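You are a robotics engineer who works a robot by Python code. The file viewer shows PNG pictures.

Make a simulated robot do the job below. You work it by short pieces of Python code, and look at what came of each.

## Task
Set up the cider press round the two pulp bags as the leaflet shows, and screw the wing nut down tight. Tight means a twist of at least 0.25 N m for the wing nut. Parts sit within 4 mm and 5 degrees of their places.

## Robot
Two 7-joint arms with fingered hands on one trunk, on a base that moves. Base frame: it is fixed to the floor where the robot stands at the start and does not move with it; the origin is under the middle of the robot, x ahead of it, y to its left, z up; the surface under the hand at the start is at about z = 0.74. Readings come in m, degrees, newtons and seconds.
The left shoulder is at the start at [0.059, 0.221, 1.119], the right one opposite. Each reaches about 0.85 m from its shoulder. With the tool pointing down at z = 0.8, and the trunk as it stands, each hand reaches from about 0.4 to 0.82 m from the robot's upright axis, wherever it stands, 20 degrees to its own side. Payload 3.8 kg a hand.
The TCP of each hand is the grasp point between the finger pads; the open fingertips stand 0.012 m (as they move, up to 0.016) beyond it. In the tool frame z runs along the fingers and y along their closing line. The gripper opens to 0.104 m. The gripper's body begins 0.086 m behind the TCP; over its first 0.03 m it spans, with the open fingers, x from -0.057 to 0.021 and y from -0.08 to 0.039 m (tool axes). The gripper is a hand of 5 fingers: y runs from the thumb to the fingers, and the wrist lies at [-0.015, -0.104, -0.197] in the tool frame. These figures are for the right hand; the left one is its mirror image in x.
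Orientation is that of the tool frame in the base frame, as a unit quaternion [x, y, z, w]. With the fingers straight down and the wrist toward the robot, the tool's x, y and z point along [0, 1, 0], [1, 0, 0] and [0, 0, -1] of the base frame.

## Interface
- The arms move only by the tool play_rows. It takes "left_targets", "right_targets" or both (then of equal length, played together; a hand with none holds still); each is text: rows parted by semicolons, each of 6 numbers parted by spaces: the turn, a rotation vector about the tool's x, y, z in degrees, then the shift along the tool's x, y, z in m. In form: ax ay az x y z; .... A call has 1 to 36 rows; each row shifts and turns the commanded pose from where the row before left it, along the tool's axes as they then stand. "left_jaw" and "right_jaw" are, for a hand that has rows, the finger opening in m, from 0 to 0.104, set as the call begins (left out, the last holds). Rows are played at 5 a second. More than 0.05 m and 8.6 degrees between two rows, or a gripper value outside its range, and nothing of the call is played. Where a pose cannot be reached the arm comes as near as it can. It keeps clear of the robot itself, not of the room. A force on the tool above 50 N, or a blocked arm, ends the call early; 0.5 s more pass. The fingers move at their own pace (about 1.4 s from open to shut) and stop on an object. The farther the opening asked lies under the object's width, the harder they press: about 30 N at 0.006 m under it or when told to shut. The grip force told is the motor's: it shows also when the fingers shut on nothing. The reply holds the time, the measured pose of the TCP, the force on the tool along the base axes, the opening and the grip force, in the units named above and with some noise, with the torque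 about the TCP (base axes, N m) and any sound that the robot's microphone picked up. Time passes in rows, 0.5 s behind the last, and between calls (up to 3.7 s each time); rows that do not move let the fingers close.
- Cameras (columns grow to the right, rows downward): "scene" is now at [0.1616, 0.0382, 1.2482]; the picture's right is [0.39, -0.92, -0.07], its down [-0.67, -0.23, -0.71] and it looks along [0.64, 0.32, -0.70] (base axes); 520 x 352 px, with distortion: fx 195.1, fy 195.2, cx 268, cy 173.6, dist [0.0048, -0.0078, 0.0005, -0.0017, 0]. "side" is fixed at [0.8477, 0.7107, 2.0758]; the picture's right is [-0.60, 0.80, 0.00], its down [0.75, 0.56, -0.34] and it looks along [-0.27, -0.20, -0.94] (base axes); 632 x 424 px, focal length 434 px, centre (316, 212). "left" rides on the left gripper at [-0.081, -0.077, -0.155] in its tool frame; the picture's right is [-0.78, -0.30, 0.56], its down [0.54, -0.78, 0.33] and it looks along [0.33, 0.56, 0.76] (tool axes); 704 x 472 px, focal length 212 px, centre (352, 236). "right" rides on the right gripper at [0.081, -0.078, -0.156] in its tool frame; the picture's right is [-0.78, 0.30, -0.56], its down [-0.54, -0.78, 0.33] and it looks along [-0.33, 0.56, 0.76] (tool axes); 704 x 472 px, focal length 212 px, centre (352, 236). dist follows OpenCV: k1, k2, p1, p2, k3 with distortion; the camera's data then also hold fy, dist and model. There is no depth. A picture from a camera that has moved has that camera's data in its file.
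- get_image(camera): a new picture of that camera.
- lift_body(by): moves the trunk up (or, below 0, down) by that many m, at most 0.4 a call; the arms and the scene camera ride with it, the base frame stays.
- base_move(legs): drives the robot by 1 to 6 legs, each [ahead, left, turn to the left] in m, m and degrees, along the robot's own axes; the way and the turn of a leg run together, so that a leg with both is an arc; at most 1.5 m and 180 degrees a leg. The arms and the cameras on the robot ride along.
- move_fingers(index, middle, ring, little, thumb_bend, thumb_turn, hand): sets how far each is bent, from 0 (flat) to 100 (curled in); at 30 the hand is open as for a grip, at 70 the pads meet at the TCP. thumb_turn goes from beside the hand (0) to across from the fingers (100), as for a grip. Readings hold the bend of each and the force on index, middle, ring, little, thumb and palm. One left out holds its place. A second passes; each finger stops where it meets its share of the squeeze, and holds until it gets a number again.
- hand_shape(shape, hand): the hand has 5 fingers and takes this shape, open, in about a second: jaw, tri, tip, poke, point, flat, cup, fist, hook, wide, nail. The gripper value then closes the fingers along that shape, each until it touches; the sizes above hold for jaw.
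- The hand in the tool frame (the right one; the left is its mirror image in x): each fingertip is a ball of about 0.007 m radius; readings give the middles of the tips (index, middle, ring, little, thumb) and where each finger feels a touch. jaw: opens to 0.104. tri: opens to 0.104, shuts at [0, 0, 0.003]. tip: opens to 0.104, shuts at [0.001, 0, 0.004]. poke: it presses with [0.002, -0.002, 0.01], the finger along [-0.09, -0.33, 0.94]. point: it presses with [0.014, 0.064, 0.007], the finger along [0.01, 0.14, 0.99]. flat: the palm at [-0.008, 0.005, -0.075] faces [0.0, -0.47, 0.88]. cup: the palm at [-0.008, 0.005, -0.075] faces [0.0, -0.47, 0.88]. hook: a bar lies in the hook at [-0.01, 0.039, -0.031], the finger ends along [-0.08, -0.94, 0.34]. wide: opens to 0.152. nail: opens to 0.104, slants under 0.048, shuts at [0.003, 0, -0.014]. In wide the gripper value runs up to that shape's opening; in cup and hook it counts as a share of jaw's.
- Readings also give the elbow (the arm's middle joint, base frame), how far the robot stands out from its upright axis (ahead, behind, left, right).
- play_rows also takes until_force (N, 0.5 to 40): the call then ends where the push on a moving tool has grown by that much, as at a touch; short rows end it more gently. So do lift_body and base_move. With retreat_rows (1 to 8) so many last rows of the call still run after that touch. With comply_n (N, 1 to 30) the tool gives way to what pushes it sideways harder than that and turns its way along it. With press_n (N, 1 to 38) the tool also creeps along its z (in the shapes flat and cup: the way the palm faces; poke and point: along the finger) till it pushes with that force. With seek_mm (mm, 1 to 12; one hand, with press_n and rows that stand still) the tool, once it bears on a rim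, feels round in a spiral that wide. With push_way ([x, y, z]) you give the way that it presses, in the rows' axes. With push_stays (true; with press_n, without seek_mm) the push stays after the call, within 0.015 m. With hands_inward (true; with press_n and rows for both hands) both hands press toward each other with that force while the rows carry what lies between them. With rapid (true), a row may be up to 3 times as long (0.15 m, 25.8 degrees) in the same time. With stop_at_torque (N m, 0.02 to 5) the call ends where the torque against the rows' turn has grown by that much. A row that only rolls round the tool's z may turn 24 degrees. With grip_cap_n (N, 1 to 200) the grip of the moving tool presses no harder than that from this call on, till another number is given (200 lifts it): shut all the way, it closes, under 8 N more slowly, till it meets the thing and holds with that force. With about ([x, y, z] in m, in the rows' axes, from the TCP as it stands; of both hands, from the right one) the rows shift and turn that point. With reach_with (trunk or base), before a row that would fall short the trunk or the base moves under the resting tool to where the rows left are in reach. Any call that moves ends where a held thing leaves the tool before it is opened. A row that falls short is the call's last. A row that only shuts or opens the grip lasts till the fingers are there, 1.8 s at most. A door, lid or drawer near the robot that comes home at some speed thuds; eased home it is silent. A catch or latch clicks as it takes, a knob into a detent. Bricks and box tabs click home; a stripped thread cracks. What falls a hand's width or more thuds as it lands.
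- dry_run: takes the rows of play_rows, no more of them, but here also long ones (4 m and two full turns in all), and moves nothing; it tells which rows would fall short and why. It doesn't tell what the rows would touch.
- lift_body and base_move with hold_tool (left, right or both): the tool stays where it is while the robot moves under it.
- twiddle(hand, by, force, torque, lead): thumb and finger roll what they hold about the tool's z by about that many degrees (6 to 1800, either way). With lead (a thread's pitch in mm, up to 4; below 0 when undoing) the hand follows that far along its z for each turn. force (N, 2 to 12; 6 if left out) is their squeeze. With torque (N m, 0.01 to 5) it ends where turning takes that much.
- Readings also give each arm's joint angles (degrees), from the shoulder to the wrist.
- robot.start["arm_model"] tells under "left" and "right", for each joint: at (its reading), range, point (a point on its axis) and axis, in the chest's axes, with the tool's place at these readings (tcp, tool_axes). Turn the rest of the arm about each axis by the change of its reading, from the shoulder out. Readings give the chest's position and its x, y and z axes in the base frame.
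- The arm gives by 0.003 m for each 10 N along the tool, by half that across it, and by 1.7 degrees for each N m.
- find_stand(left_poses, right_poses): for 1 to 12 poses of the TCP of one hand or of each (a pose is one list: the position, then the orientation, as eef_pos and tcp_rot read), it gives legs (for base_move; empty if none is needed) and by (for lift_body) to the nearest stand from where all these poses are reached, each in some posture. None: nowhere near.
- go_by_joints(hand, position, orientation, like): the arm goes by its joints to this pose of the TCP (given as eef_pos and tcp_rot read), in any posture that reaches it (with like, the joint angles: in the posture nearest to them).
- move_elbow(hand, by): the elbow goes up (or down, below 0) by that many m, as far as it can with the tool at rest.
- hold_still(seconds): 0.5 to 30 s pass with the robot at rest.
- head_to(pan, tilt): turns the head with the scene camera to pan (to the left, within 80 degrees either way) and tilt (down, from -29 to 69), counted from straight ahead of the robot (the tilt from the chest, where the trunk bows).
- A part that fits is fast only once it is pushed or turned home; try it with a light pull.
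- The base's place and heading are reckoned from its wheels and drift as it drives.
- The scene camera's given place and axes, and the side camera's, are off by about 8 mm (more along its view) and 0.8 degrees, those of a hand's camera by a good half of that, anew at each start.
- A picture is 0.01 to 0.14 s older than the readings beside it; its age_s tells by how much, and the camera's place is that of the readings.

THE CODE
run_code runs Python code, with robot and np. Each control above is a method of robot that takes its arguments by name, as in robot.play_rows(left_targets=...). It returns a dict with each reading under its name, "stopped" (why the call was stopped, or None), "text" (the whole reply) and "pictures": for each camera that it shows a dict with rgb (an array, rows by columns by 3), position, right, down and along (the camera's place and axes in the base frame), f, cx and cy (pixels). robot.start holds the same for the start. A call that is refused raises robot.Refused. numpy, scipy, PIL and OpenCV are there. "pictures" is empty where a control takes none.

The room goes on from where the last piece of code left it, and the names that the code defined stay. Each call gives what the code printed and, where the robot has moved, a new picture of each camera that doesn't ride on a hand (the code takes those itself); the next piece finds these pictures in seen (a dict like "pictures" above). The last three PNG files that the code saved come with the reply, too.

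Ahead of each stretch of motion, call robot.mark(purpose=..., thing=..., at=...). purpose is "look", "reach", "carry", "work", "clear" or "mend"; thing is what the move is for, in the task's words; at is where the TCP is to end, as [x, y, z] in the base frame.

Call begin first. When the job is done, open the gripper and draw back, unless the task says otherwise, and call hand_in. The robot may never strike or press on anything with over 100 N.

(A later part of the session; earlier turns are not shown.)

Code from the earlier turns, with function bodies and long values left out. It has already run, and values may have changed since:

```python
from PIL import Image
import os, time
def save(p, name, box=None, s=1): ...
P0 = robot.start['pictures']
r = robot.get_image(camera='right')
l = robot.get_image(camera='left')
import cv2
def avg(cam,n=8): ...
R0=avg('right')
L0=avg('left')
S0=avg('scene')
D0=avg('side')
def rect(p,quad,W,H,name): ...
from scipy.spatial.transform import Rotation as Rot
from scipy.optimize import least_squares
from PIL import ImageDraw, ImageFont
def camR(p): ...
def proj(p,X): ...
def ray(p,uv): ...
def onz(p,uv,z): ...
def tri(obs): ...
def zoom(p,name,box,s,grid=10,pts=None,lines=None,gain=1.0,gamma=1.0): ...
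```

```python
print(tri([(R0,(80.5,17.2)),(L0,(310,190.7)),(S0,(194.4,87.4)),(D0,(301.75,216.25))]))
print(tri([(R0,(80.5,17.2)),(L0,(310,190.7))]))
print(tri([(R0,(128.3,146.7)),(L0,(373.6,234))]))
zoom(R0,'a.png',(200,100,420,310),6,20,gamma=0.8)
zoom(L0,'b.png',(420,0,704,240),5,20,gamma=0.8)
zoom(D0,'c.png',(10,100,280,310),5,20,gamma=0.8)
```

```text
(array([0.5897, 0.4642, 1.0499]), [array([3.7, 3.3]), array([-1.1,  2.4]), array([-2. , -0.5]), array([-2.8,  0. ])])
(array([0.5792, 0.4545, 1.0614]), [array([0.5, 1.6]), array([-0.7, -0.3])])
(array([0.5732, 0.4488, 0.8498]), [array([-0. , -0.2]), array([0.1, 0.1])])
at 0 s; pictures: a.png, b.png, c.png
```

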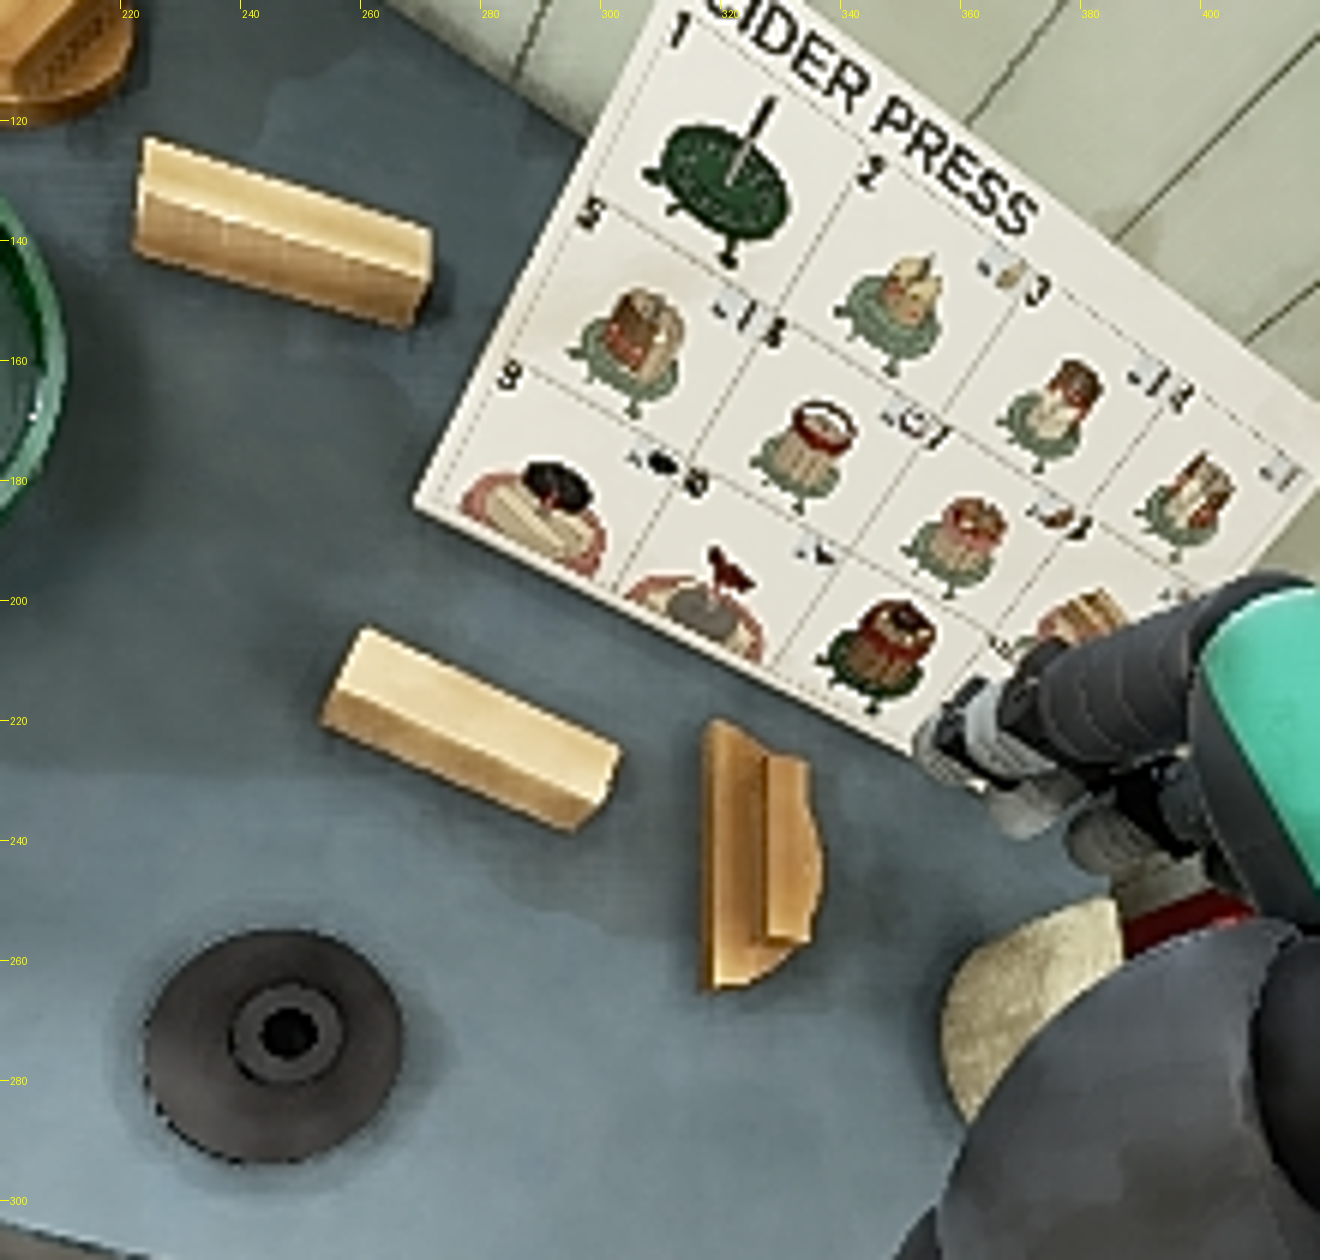

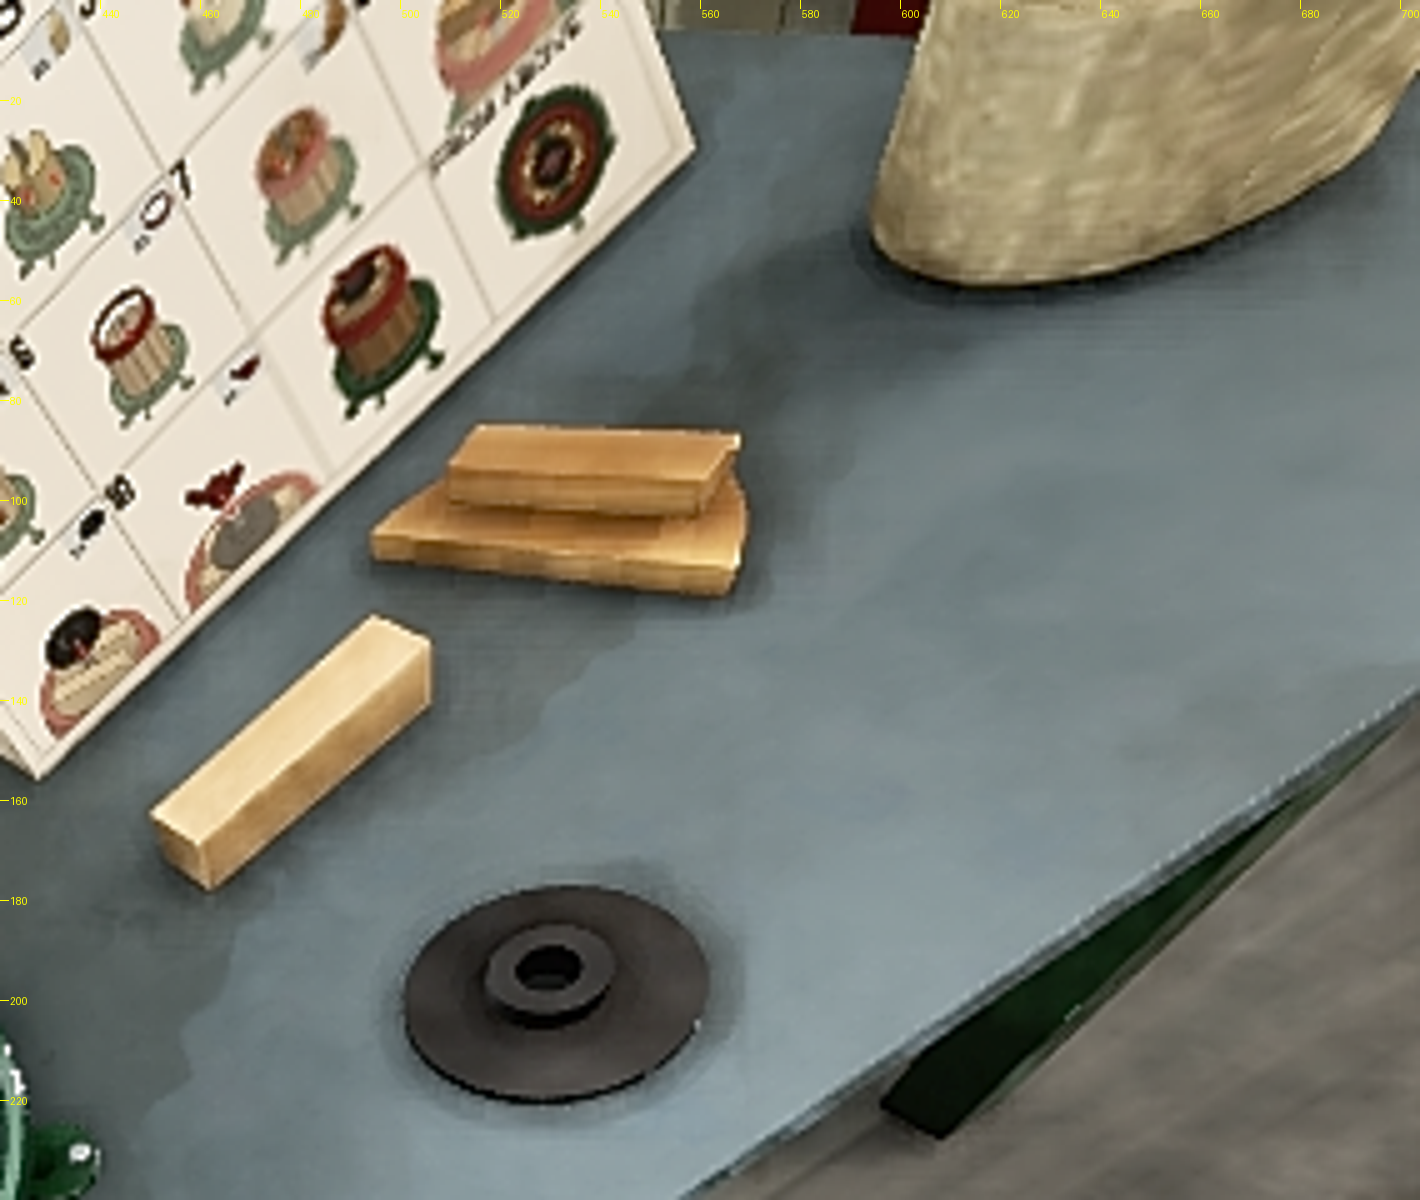

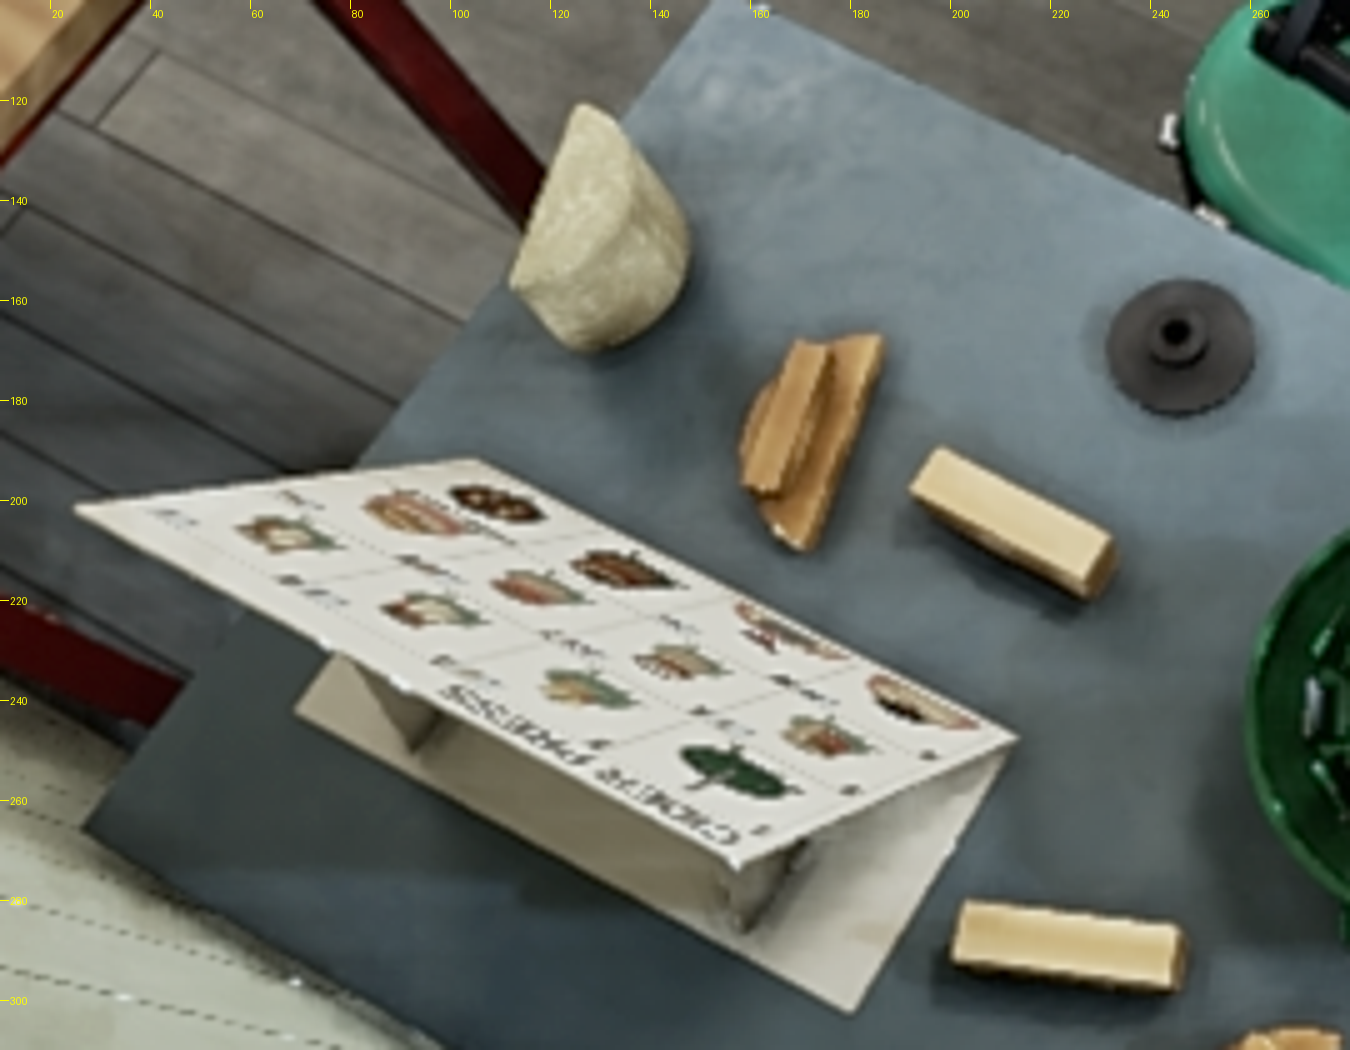

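```python
zoom(S0,'a.png',(240,60,490,290),5.5,20,gamma=0.8)
zoom(L0,'b.png',(210,280,400,460),7,20,gamma=0.8)
zoom(D0,'c.png',(340,200,570,424),6,20,gamma=0.8)
```

```text
at 0 s; pictures: a.png, b.png, c.png
```

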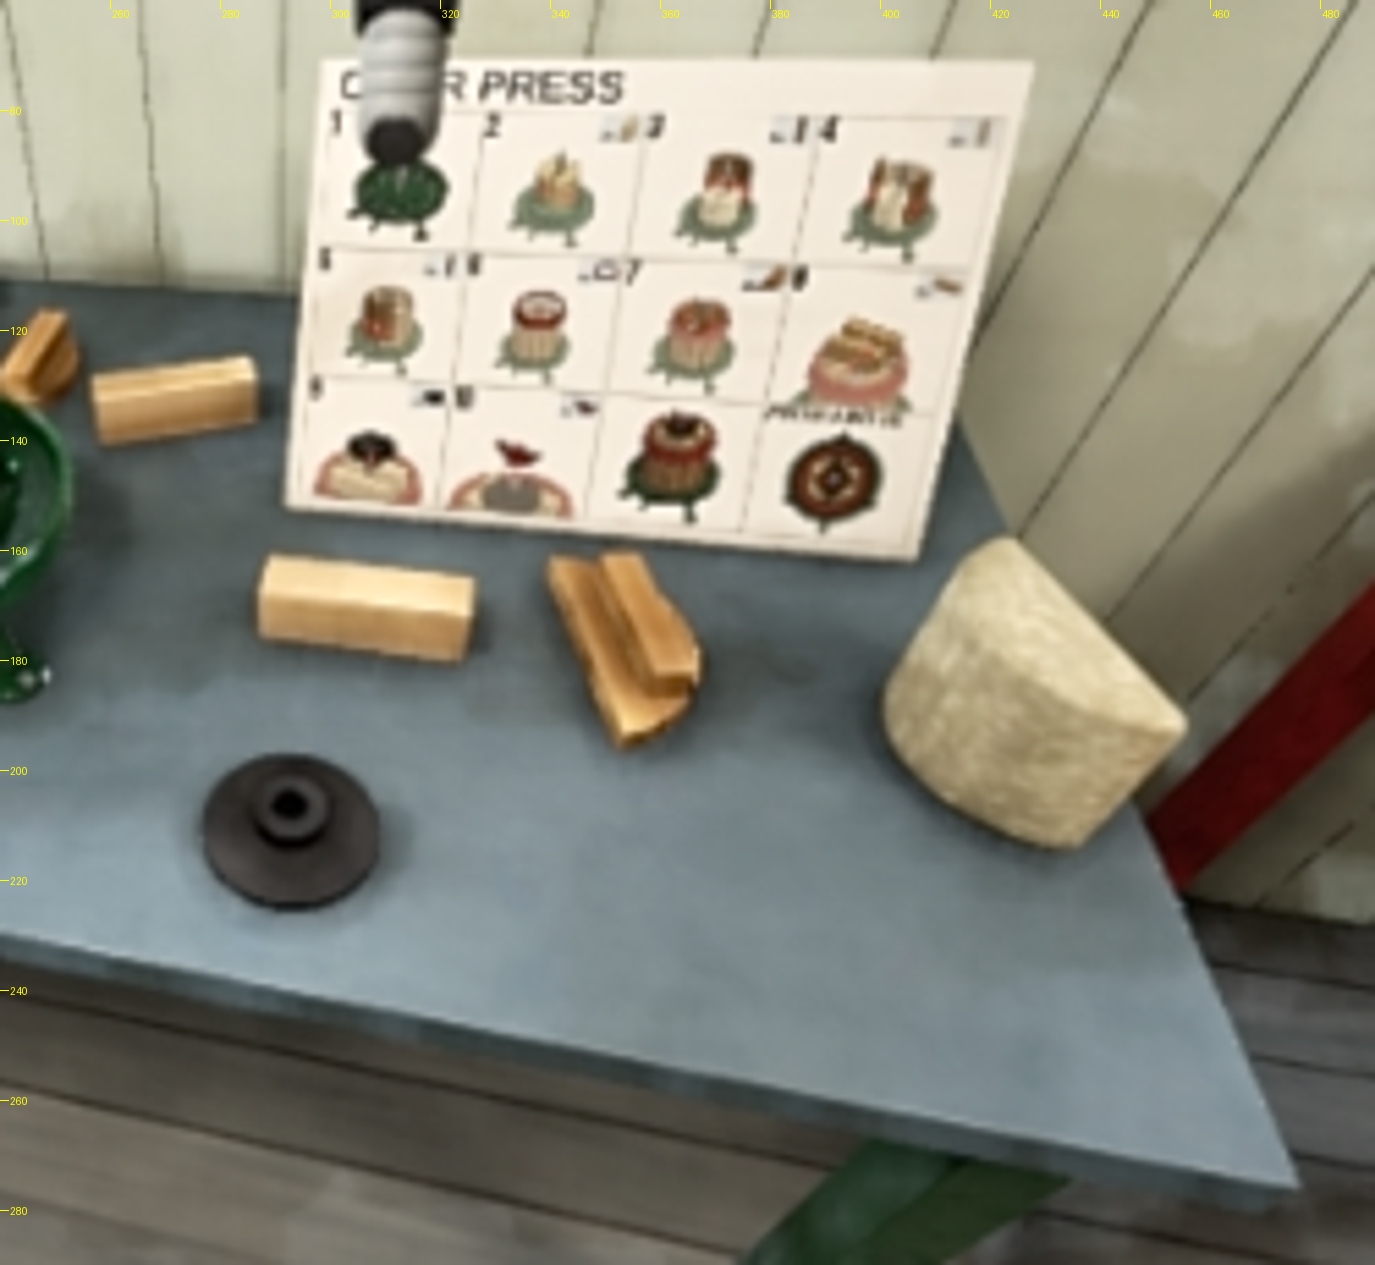

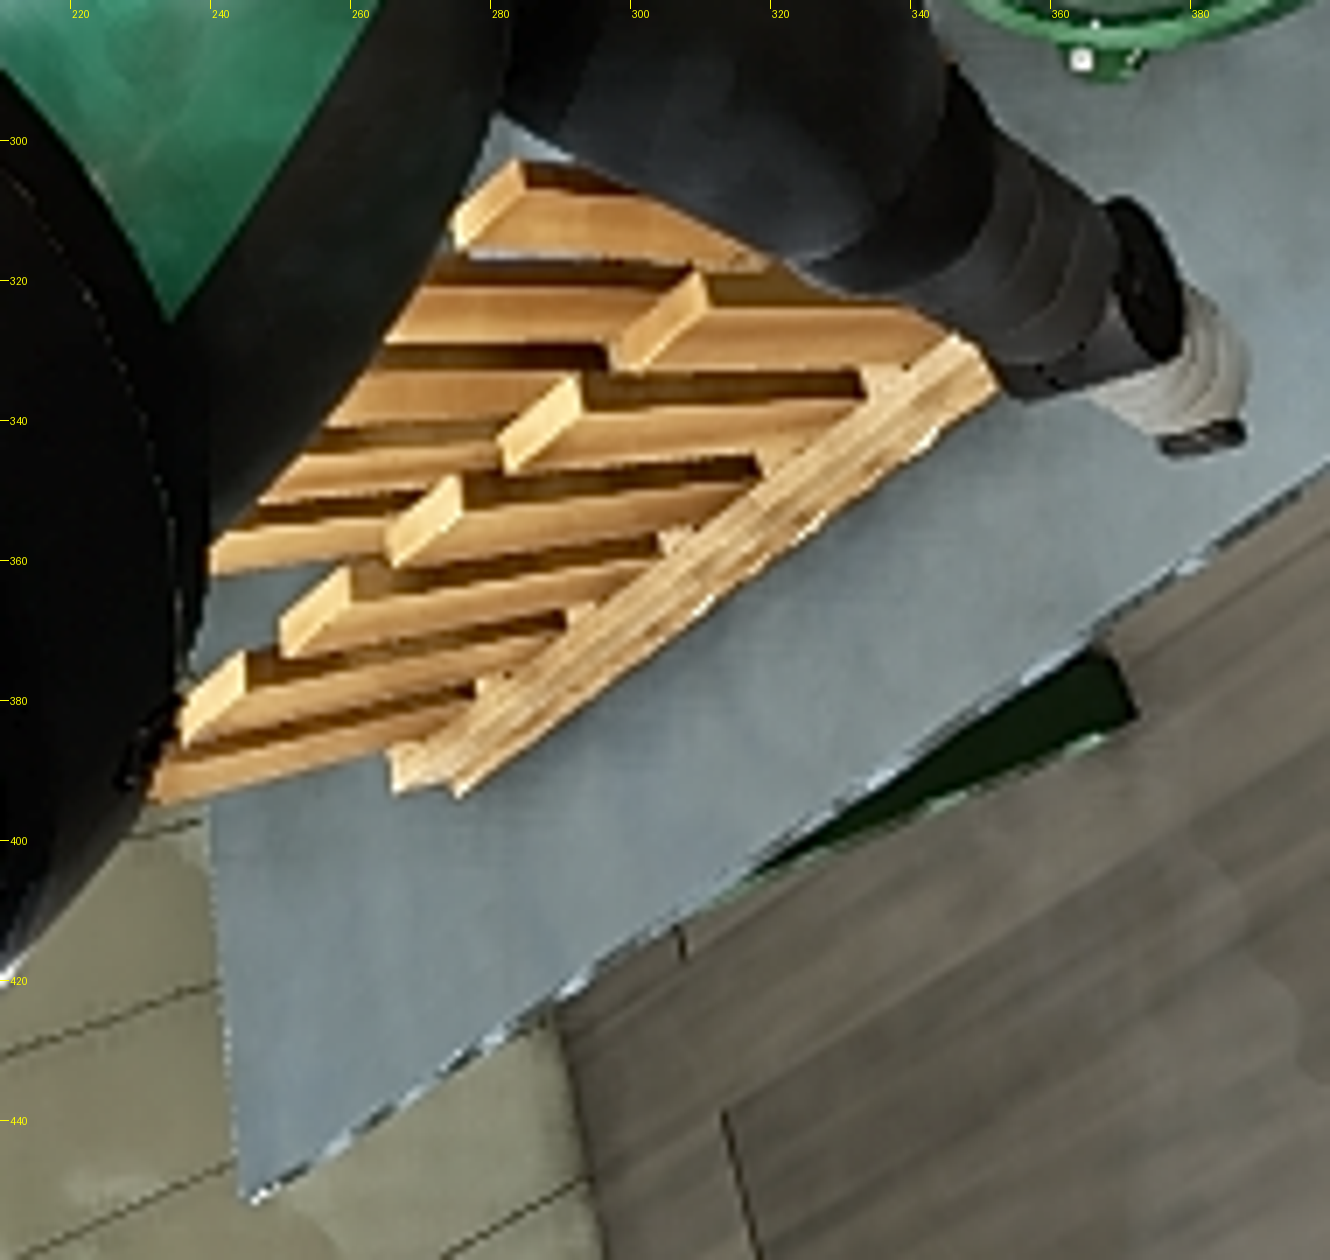

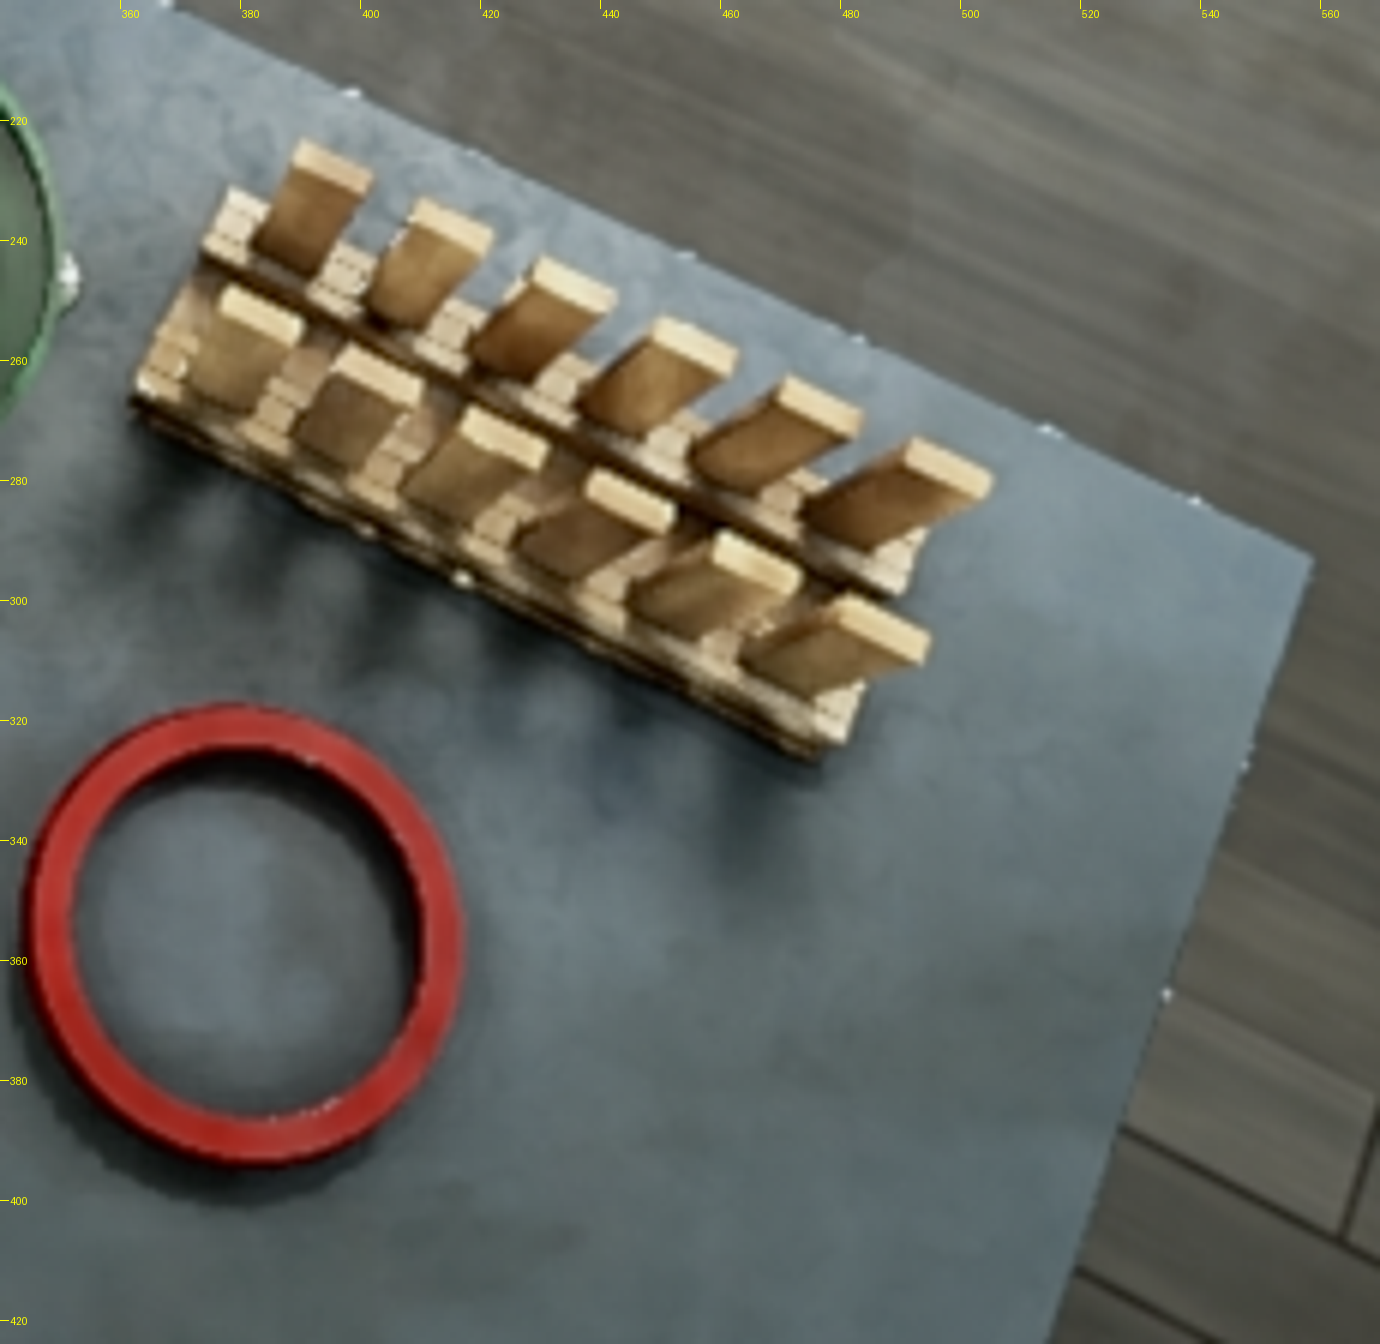

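```python
CR={'Ra':('R',0,0,6),'Rb':('R',200,100,6),'Rc':('R',260,80,7),'La':('L',290,130,7),'Lb':('L',420,0,5),'Lc':('L',210,280,7),'Ld':('L',350,0,6),
'Sa':('S',30,70,5),'Sb':('S',240,60,5.5),'Da':('D',180,140,4),'Db':('D',10,100,5),'Dc':('D',340,200,6)}
OBS={
'disc':dict(Rb=(289,1033),Lb=(548,967),Sb=(290,803),Db=(1176,332)),
'lfBL':dict(Rb=(412,502),Lb=(38,778),Sb=(285,507),Db=(1019,738)),
'lfTL':dict(Rc=(394,48),Ld=(50,387),Sb=(322,58),Db=(735,868)),
'lfTR':dict(Rc=(1163,651),Sb=(1034,61),Db=(73,510)),
'lfBR':dict(Lb=(696,148),Sb=(917,560),Db=(478,459)),
'Anl':dict(Rb=(338,684),Lb=(199,843),Sb=(260,593),Db=(1112,537)),
'Afl':dict(Rb=(366,627),Lb=(150,815),Sb=(268,556),Db=(1083,583)),
'Afr':dict(Rb=(621,748),Lb=(375,615),Sb=(476,577),Db=(909,490)),
'Anr':dict(Rb=(603,800),Lb=(431,639),Sb=(473,612),Db=(938,447)),
'Anl0':dict(Rb=(320,720),Lb=(210,890),Sb=(259,637)),
'Anr0':dict(Rb=(574,832),Lb=(431,705),Sb=(463,661)),
'Bfl':dict(Rb=(145,137),La=(525,317),Db=(1170,978)),
'Bnl':dict(Rb=(141,183),La=(578,335),Db=(1178,925)),
'Bfr':dict(Rb=(431,231),La=(668,78),Db=(951,960)),
'Bnr':dict(Rb=(430,275),La=(718,88),Db=(963,900)),
'tNL':dict(Lc=(245,1203),Sa=(-3,592),Dc=(1314,556)),
'f1':dict(Lc=(660,322),Sa=(478,381),Dc=(333,167)),
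'f2':dict(Lc=(540,424),Sa=(405,372),Dc=(453,226)),
'f3':dict(Lc=(425,521),Sa=(331,363),Dc=(575,286)),
'f4':dict(Lc=(316,611),Sa=(263,357),Dc=(696,346)),
'f5':dict(Lc=(213,697),Sa=(198,349),Dc=(821,406)),
'f6':dict(Sa=(135,343),Dc=(948,468)),
'b1':dict(Lc=(488,204),Sa=(567,311),Dc=(261,314)),
'b2':dict(Sa=(494,302),Dc=(379,375)),
'b3':dict(Sa=(427,296),Dc=(503,439)),
'b4':dict(Sa=(361,290),Dc=(630,503)),
'b5':dict(Sa=(299,286),Dc=(756,564)),
'b6':dict(Sa=(238,281),Dc=(884,630)),
'sp1':dict(Ra=(487,103),La=(138,423),Sa=(821,84),Da=(486,303)),
'sp0':dict(Ra=(770,880),La=(585,728)),
'nut':dict(Ra=(717,445),Da=(541,755)),
'bolt':dict(Ra=(1090,1305),La=(1022,703),Sa=(1075,570)),
}
CAM0={'R':R0,'L':L0,'S':S0,'D':D0}
def uvof(k,q):
    c,x,y,s=CR[k]; return c,np.array([x+q[0]/s,y+q[1]/s])
def adj(p,d):
    q=dict(p); Rm=Rot.from_rotvec(d[3:6]).as_matrix(); M=camR(p)
    q['position']=p['position']+d[:3]
    q['right'],q['down'],q['along']=[Rm@M[i] for i in range(3)]
    return q
names=list(OBS)
X0=np.array([tri([(CAM0[uvof(k,q)[0]],uvof(k,q)[1]) for k,q in OBS[n].items()])[0] for n in names])
def res(v,show=False):
    C={c:adj(CAM0[c],v[6*i:6*i+6]) for i,c in enumerate('RLSD')}
    X=dict(zip(names,v[24:].reshape(-1,3))); r=[]
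    for n in names:
        e=[]
        for k,q in OBS[n].items():
            c,uv=uvof(k,q); e.append(proj(C[c],X[n])-uv)
        r+=list(np.ravel(e)/0.4)
        if show: print(n,X[n],np.round(np.ravel(e),1))
    for i,c in enumerate('RLSD'):
        sp,sr=(0.003,0.3) if c in 'RL' else (0.006,0.55)
        r+=list(v[6*i:6*i+3]/sp)+list(v[6*i+3:6*i+6]/np.radians(sr))
    r+=list((X['sp1']-X['sp0'])[:2]/0.001)
    for grp in (['Anl','Afl','Afr','Anr','Bfl','Bnl','Bfr','Bnr'],['tNL','Anl0','Anr0'],['lfTL','lfTR'],['lfBL','lfBR'],[a+str(i) for a in 'fb' for i in range(1,7)]):
        z=np.array([X[g][2] for g in grp]); r+=list((z-z.mean())/0.0005)
    return (C,X) if show else np.array(r)
sol=least_squares(res,np.r_[np.zeros(24),X0.ravel()],loss='soft_l1')
C0,XW=res(sol.x,True)
for i,c in enumerate('RLSD'): print(c,sol.x[6*i:6*i+3],np.degrees(sol.x[6*i+3:6*i+6]))
```

```text
disc [0.4966 0.1369 0.7582] [ 0.1 -0.2  0.1  0.1  0.1  0.   0.2 -0. ]
lfBL [0.7689 0.2294 0.7352] [-0.1  0.1 -0.   0.1  0.  -0.3 -0.2 -0.1]
lfTL [0.9205 0.2553 0.9965] [ 0.2 -0.2  0.   0.  -0.   0.6  0.1 -0. ]
lfTR [ 0.994  -0.1625  0.9965] [ 0.3 -0.   0.1  0.   0.2  0.2]
lfBR [ 0.8424 -0.1883  0.7353] [ 0.2  0.3 -0.1 -0.2 -0.3 -0.1]
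Anl [0.6359 0.2019 0.7746] [-0.2  0.  -0.1  0.3  0.2 -0.5 -0.4 -0.4]
Afl [0.669  0.208  0.7745] [-0.3 -0.3 -0.  -0.3  0.2 -0.   0.  -0.7]
Afr [0.6894 0.0781 0.7746] [ 0.2  0.  -0.2 -0.3 -0.3  0.1  0.2 -0.2]
Anr [0.6575 0.0733 0.7748] [ 0.1  0.3 -0.1 -0.1 -0.2  0.1 -0.1  0.2]
Anl0 [0.6385 0.202  0.7291] [-0.2 -0.1 -0.   0.1  0.7  0. ]
Anr0 [0.6581 0.0729 0.729 ] [-0.5 -0.1 -0.  -0.4  0.   0.4]
Bfl [0.8286 0.4149 0.7749] [-0.1  0.1  0.4  0.2 -0.1  0.4]
Bnl [0.8006 0.3985 0.7748] [-0.   1.4 -0.2 -0.3  0.2  0.2]
Bfr [0.8973 0.3019 0.7745] [ 0.  -0.6 -0.  -0.  -0.  -0.3]
Bnr [0.8682 0.2864 0.7748] [-0.   0.2  0.3 -0.1  0.2  0.8]
tNL [0.2395 1.1696 0.729 ] [ 0.7 -0.  -0.6 -0.8 -0.   0.1]
f1 [0.4312 0.6634 0.9122] [ 0.2  0.1  0.1 -0.2  0.2  0.1]
f2 [0.4221 0.7224 0.912 ] [-0.1 -0.  -0.1  0.  -0.2 -0. ]
f3 [0.4127 0.7825 0.9121] [-0.5  0.1  0.1  0.2 -0.2 -0.1]
f4 [0.4034 0.8413 0.912 ] [-0.3  0.1  0.2 -0.  -0.  -0.1]
f5 [0.3939 0.9005 0.9121] [-0.3  0.1  0.2  0.2 -0.1 -0. ]
f6 [0.3841 0.9602 0.9122] [ 0.2  0.1  0.1 -0. ]
b1 [0.5087 0.6769 0.9121] [ 15.1 -13.4  -1.   -0.2   0.6   0. ]
b2 [0.5011 0.7344 0.9122] [0.1 0.2 0.1 0. ]
b3 [0.4925 0.7946 0.9122] [-0.   0.1 -0.   0. ]
b4 [0.4832 0.855  0.9122] [-0.1  0.1 -0.1  0.1]
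b5 [0.4731 0.9133 0.9121] [-0.2  0.  -0.1  0.1]
b6 [0.4639 0.9727 0.9121] [ 0.1  0.   0.  -0. ]
sp1 [0.5942 0.4644 1.0488] [ 0.1  0.   0.2  0.2 -0.3 -0.4  0.  -0.1]
sp0 [0.5937 0.4645 0.8143] [ 0.2  0.1 -0.7  0.1]
nut [0.7753 0.6393 0.753 ] [-0.1  0.  -0.1  0. ]
bolt [0.5441 0.3302 0.7373] [ 0.  -0.1  0.1  0.2  0.1 -0.1]
R [ 0.003  -0.0005 -0.0022] [-0.2409 -0.1782 -0.108 ]
L [-0.0047  0.0006  0.0045] [ 0.2437  0.2597 -0.1929]
S [ 0.0009 -0.004   0.0006] [0.4231 0.4562 0.2411]
D [ 0.0008  0.0035 -0.0044] [-0.4134 -0.3942  0.1962]
at 0 s; pictures: none, as the robot has not moved
```

```python
OBS['b2']['Lc']=OBS['b1'].pop('Lc')
sol=least_squares(res,sol.x,loss='soft_l1')
import io,contextlib
with contextlib.redirect_stdout(io.StringIO()): C0,XW=res(sol.x,True)
for i,c in enumerate('RLSD'): print(c,sol.x[6*i:6*i+3],np.degrees(sol.x[6*i+3:6*i+6]))
print({k:XW[k] for k in ['sp1','sp0','tNL','f1','f6']})
def ortho(p,c,ang,z,half,ppm=3000,gamma=0.8,grid=0.02,halfy=None):
    # picture: up = +X(ang), left = +Y
    hy=halfy or half
    H=int(2*half*ppm); W=int(2*hy*ppm)
    a=np.radians(ang); ex=np.array([np.cos(a),np.sin(a),0]); ey=np.array([-np.sin(a),np.cos(a),0])
    jj,ii=np.meshgrid(np.arange(W)+.5,np.arange(H)+.5)
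    X=np.array([c[0],c[1],z])+(half-ii/ppm)[...,None]*ex+(hy-jj/ppm)[...,None]*ey
    uv=(proj(p,X)-0.5).astype(np.float32)
    im=cv2.remap(p['rgb'],uv[...,0],uv[...,1],cv2.INTER_CUBIC)
    im=Image.fromarray((255*(im/255.)**gamma).astype(np.uint8)); d=ImageDraw.Draw(im)
    if grid:
        for k in range(-int(half/grid),int(half/grid)+1):
            t=(half-k*grid)*ppm; d.text((2,t-5),'%d'%round(k*grid*1000),fill=(255,255,0))
            for m in range(-int(hy/grid),int(hy/grid)+1):
                s=(hy-m*grid)*ppm; d.line([(s-2,t),(s+2,t)],fill=(255,255,0)); d.line([(s,t-2),(s,t+2)],fill=(255,255,0))
                if k==0: d.text((s-8,2),'%d'%round(m*grid*1000),fill=(255,255,0))
    return im
def tile(ims,name,cols=2):
    w=max(i.width for i in ims);h=max(i.height for i in ims); rows=(len(ims)+cols-1)//cols
    T=Image.new('RGB',(w*cols,h*rows))
    for k,i in enumerate(ims): T.paste(i,((k%cols)*w,(k//cols)*h))
    T.save(name)
PC=XW['sp1'][:2]; ANG=9.5
tile([ortho(C0[c],PC,ANG,0.822,0.14,2600,0.6) for c in 'RLSD'],'a.png')
ortho(C0['D'],PC,ANG,0.729,0.55,900,0.8,0.1,0.8).save('b.png')
ortho(C0['D'],PC,ANG,0.835,0.55,900,0.8,0.1,0.8).save('c.png')
```

```text
R [ 0.003  -0.0006 -0.0021] [-0.2583 -0.1973 -0.106 ]
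L [-0.005   0.0007  0.0044] [ 0.2211  0.2219 -0.1968]
S [ 0.0009 -0.004   0.0006] [0.3904 0.4449 0.2475]
D [ 0.0008  0.0033 -0.0045] [-0.4202 -0.4014  0.2016]
{'sp1': array([0.5944, 0.4644, 1.0488]), 'sp0': array([0.5939, 0.4644, 0.8142]), 'tNL': array([0.2397, 1.1693, 0.7288]), 'f1': array([0.4312, 0.6633, 0.9118]), 'f6': array([0.3842, 0.9599, 0.9118])}
at 0 s; pictures: a.png, b.png, c.png
```

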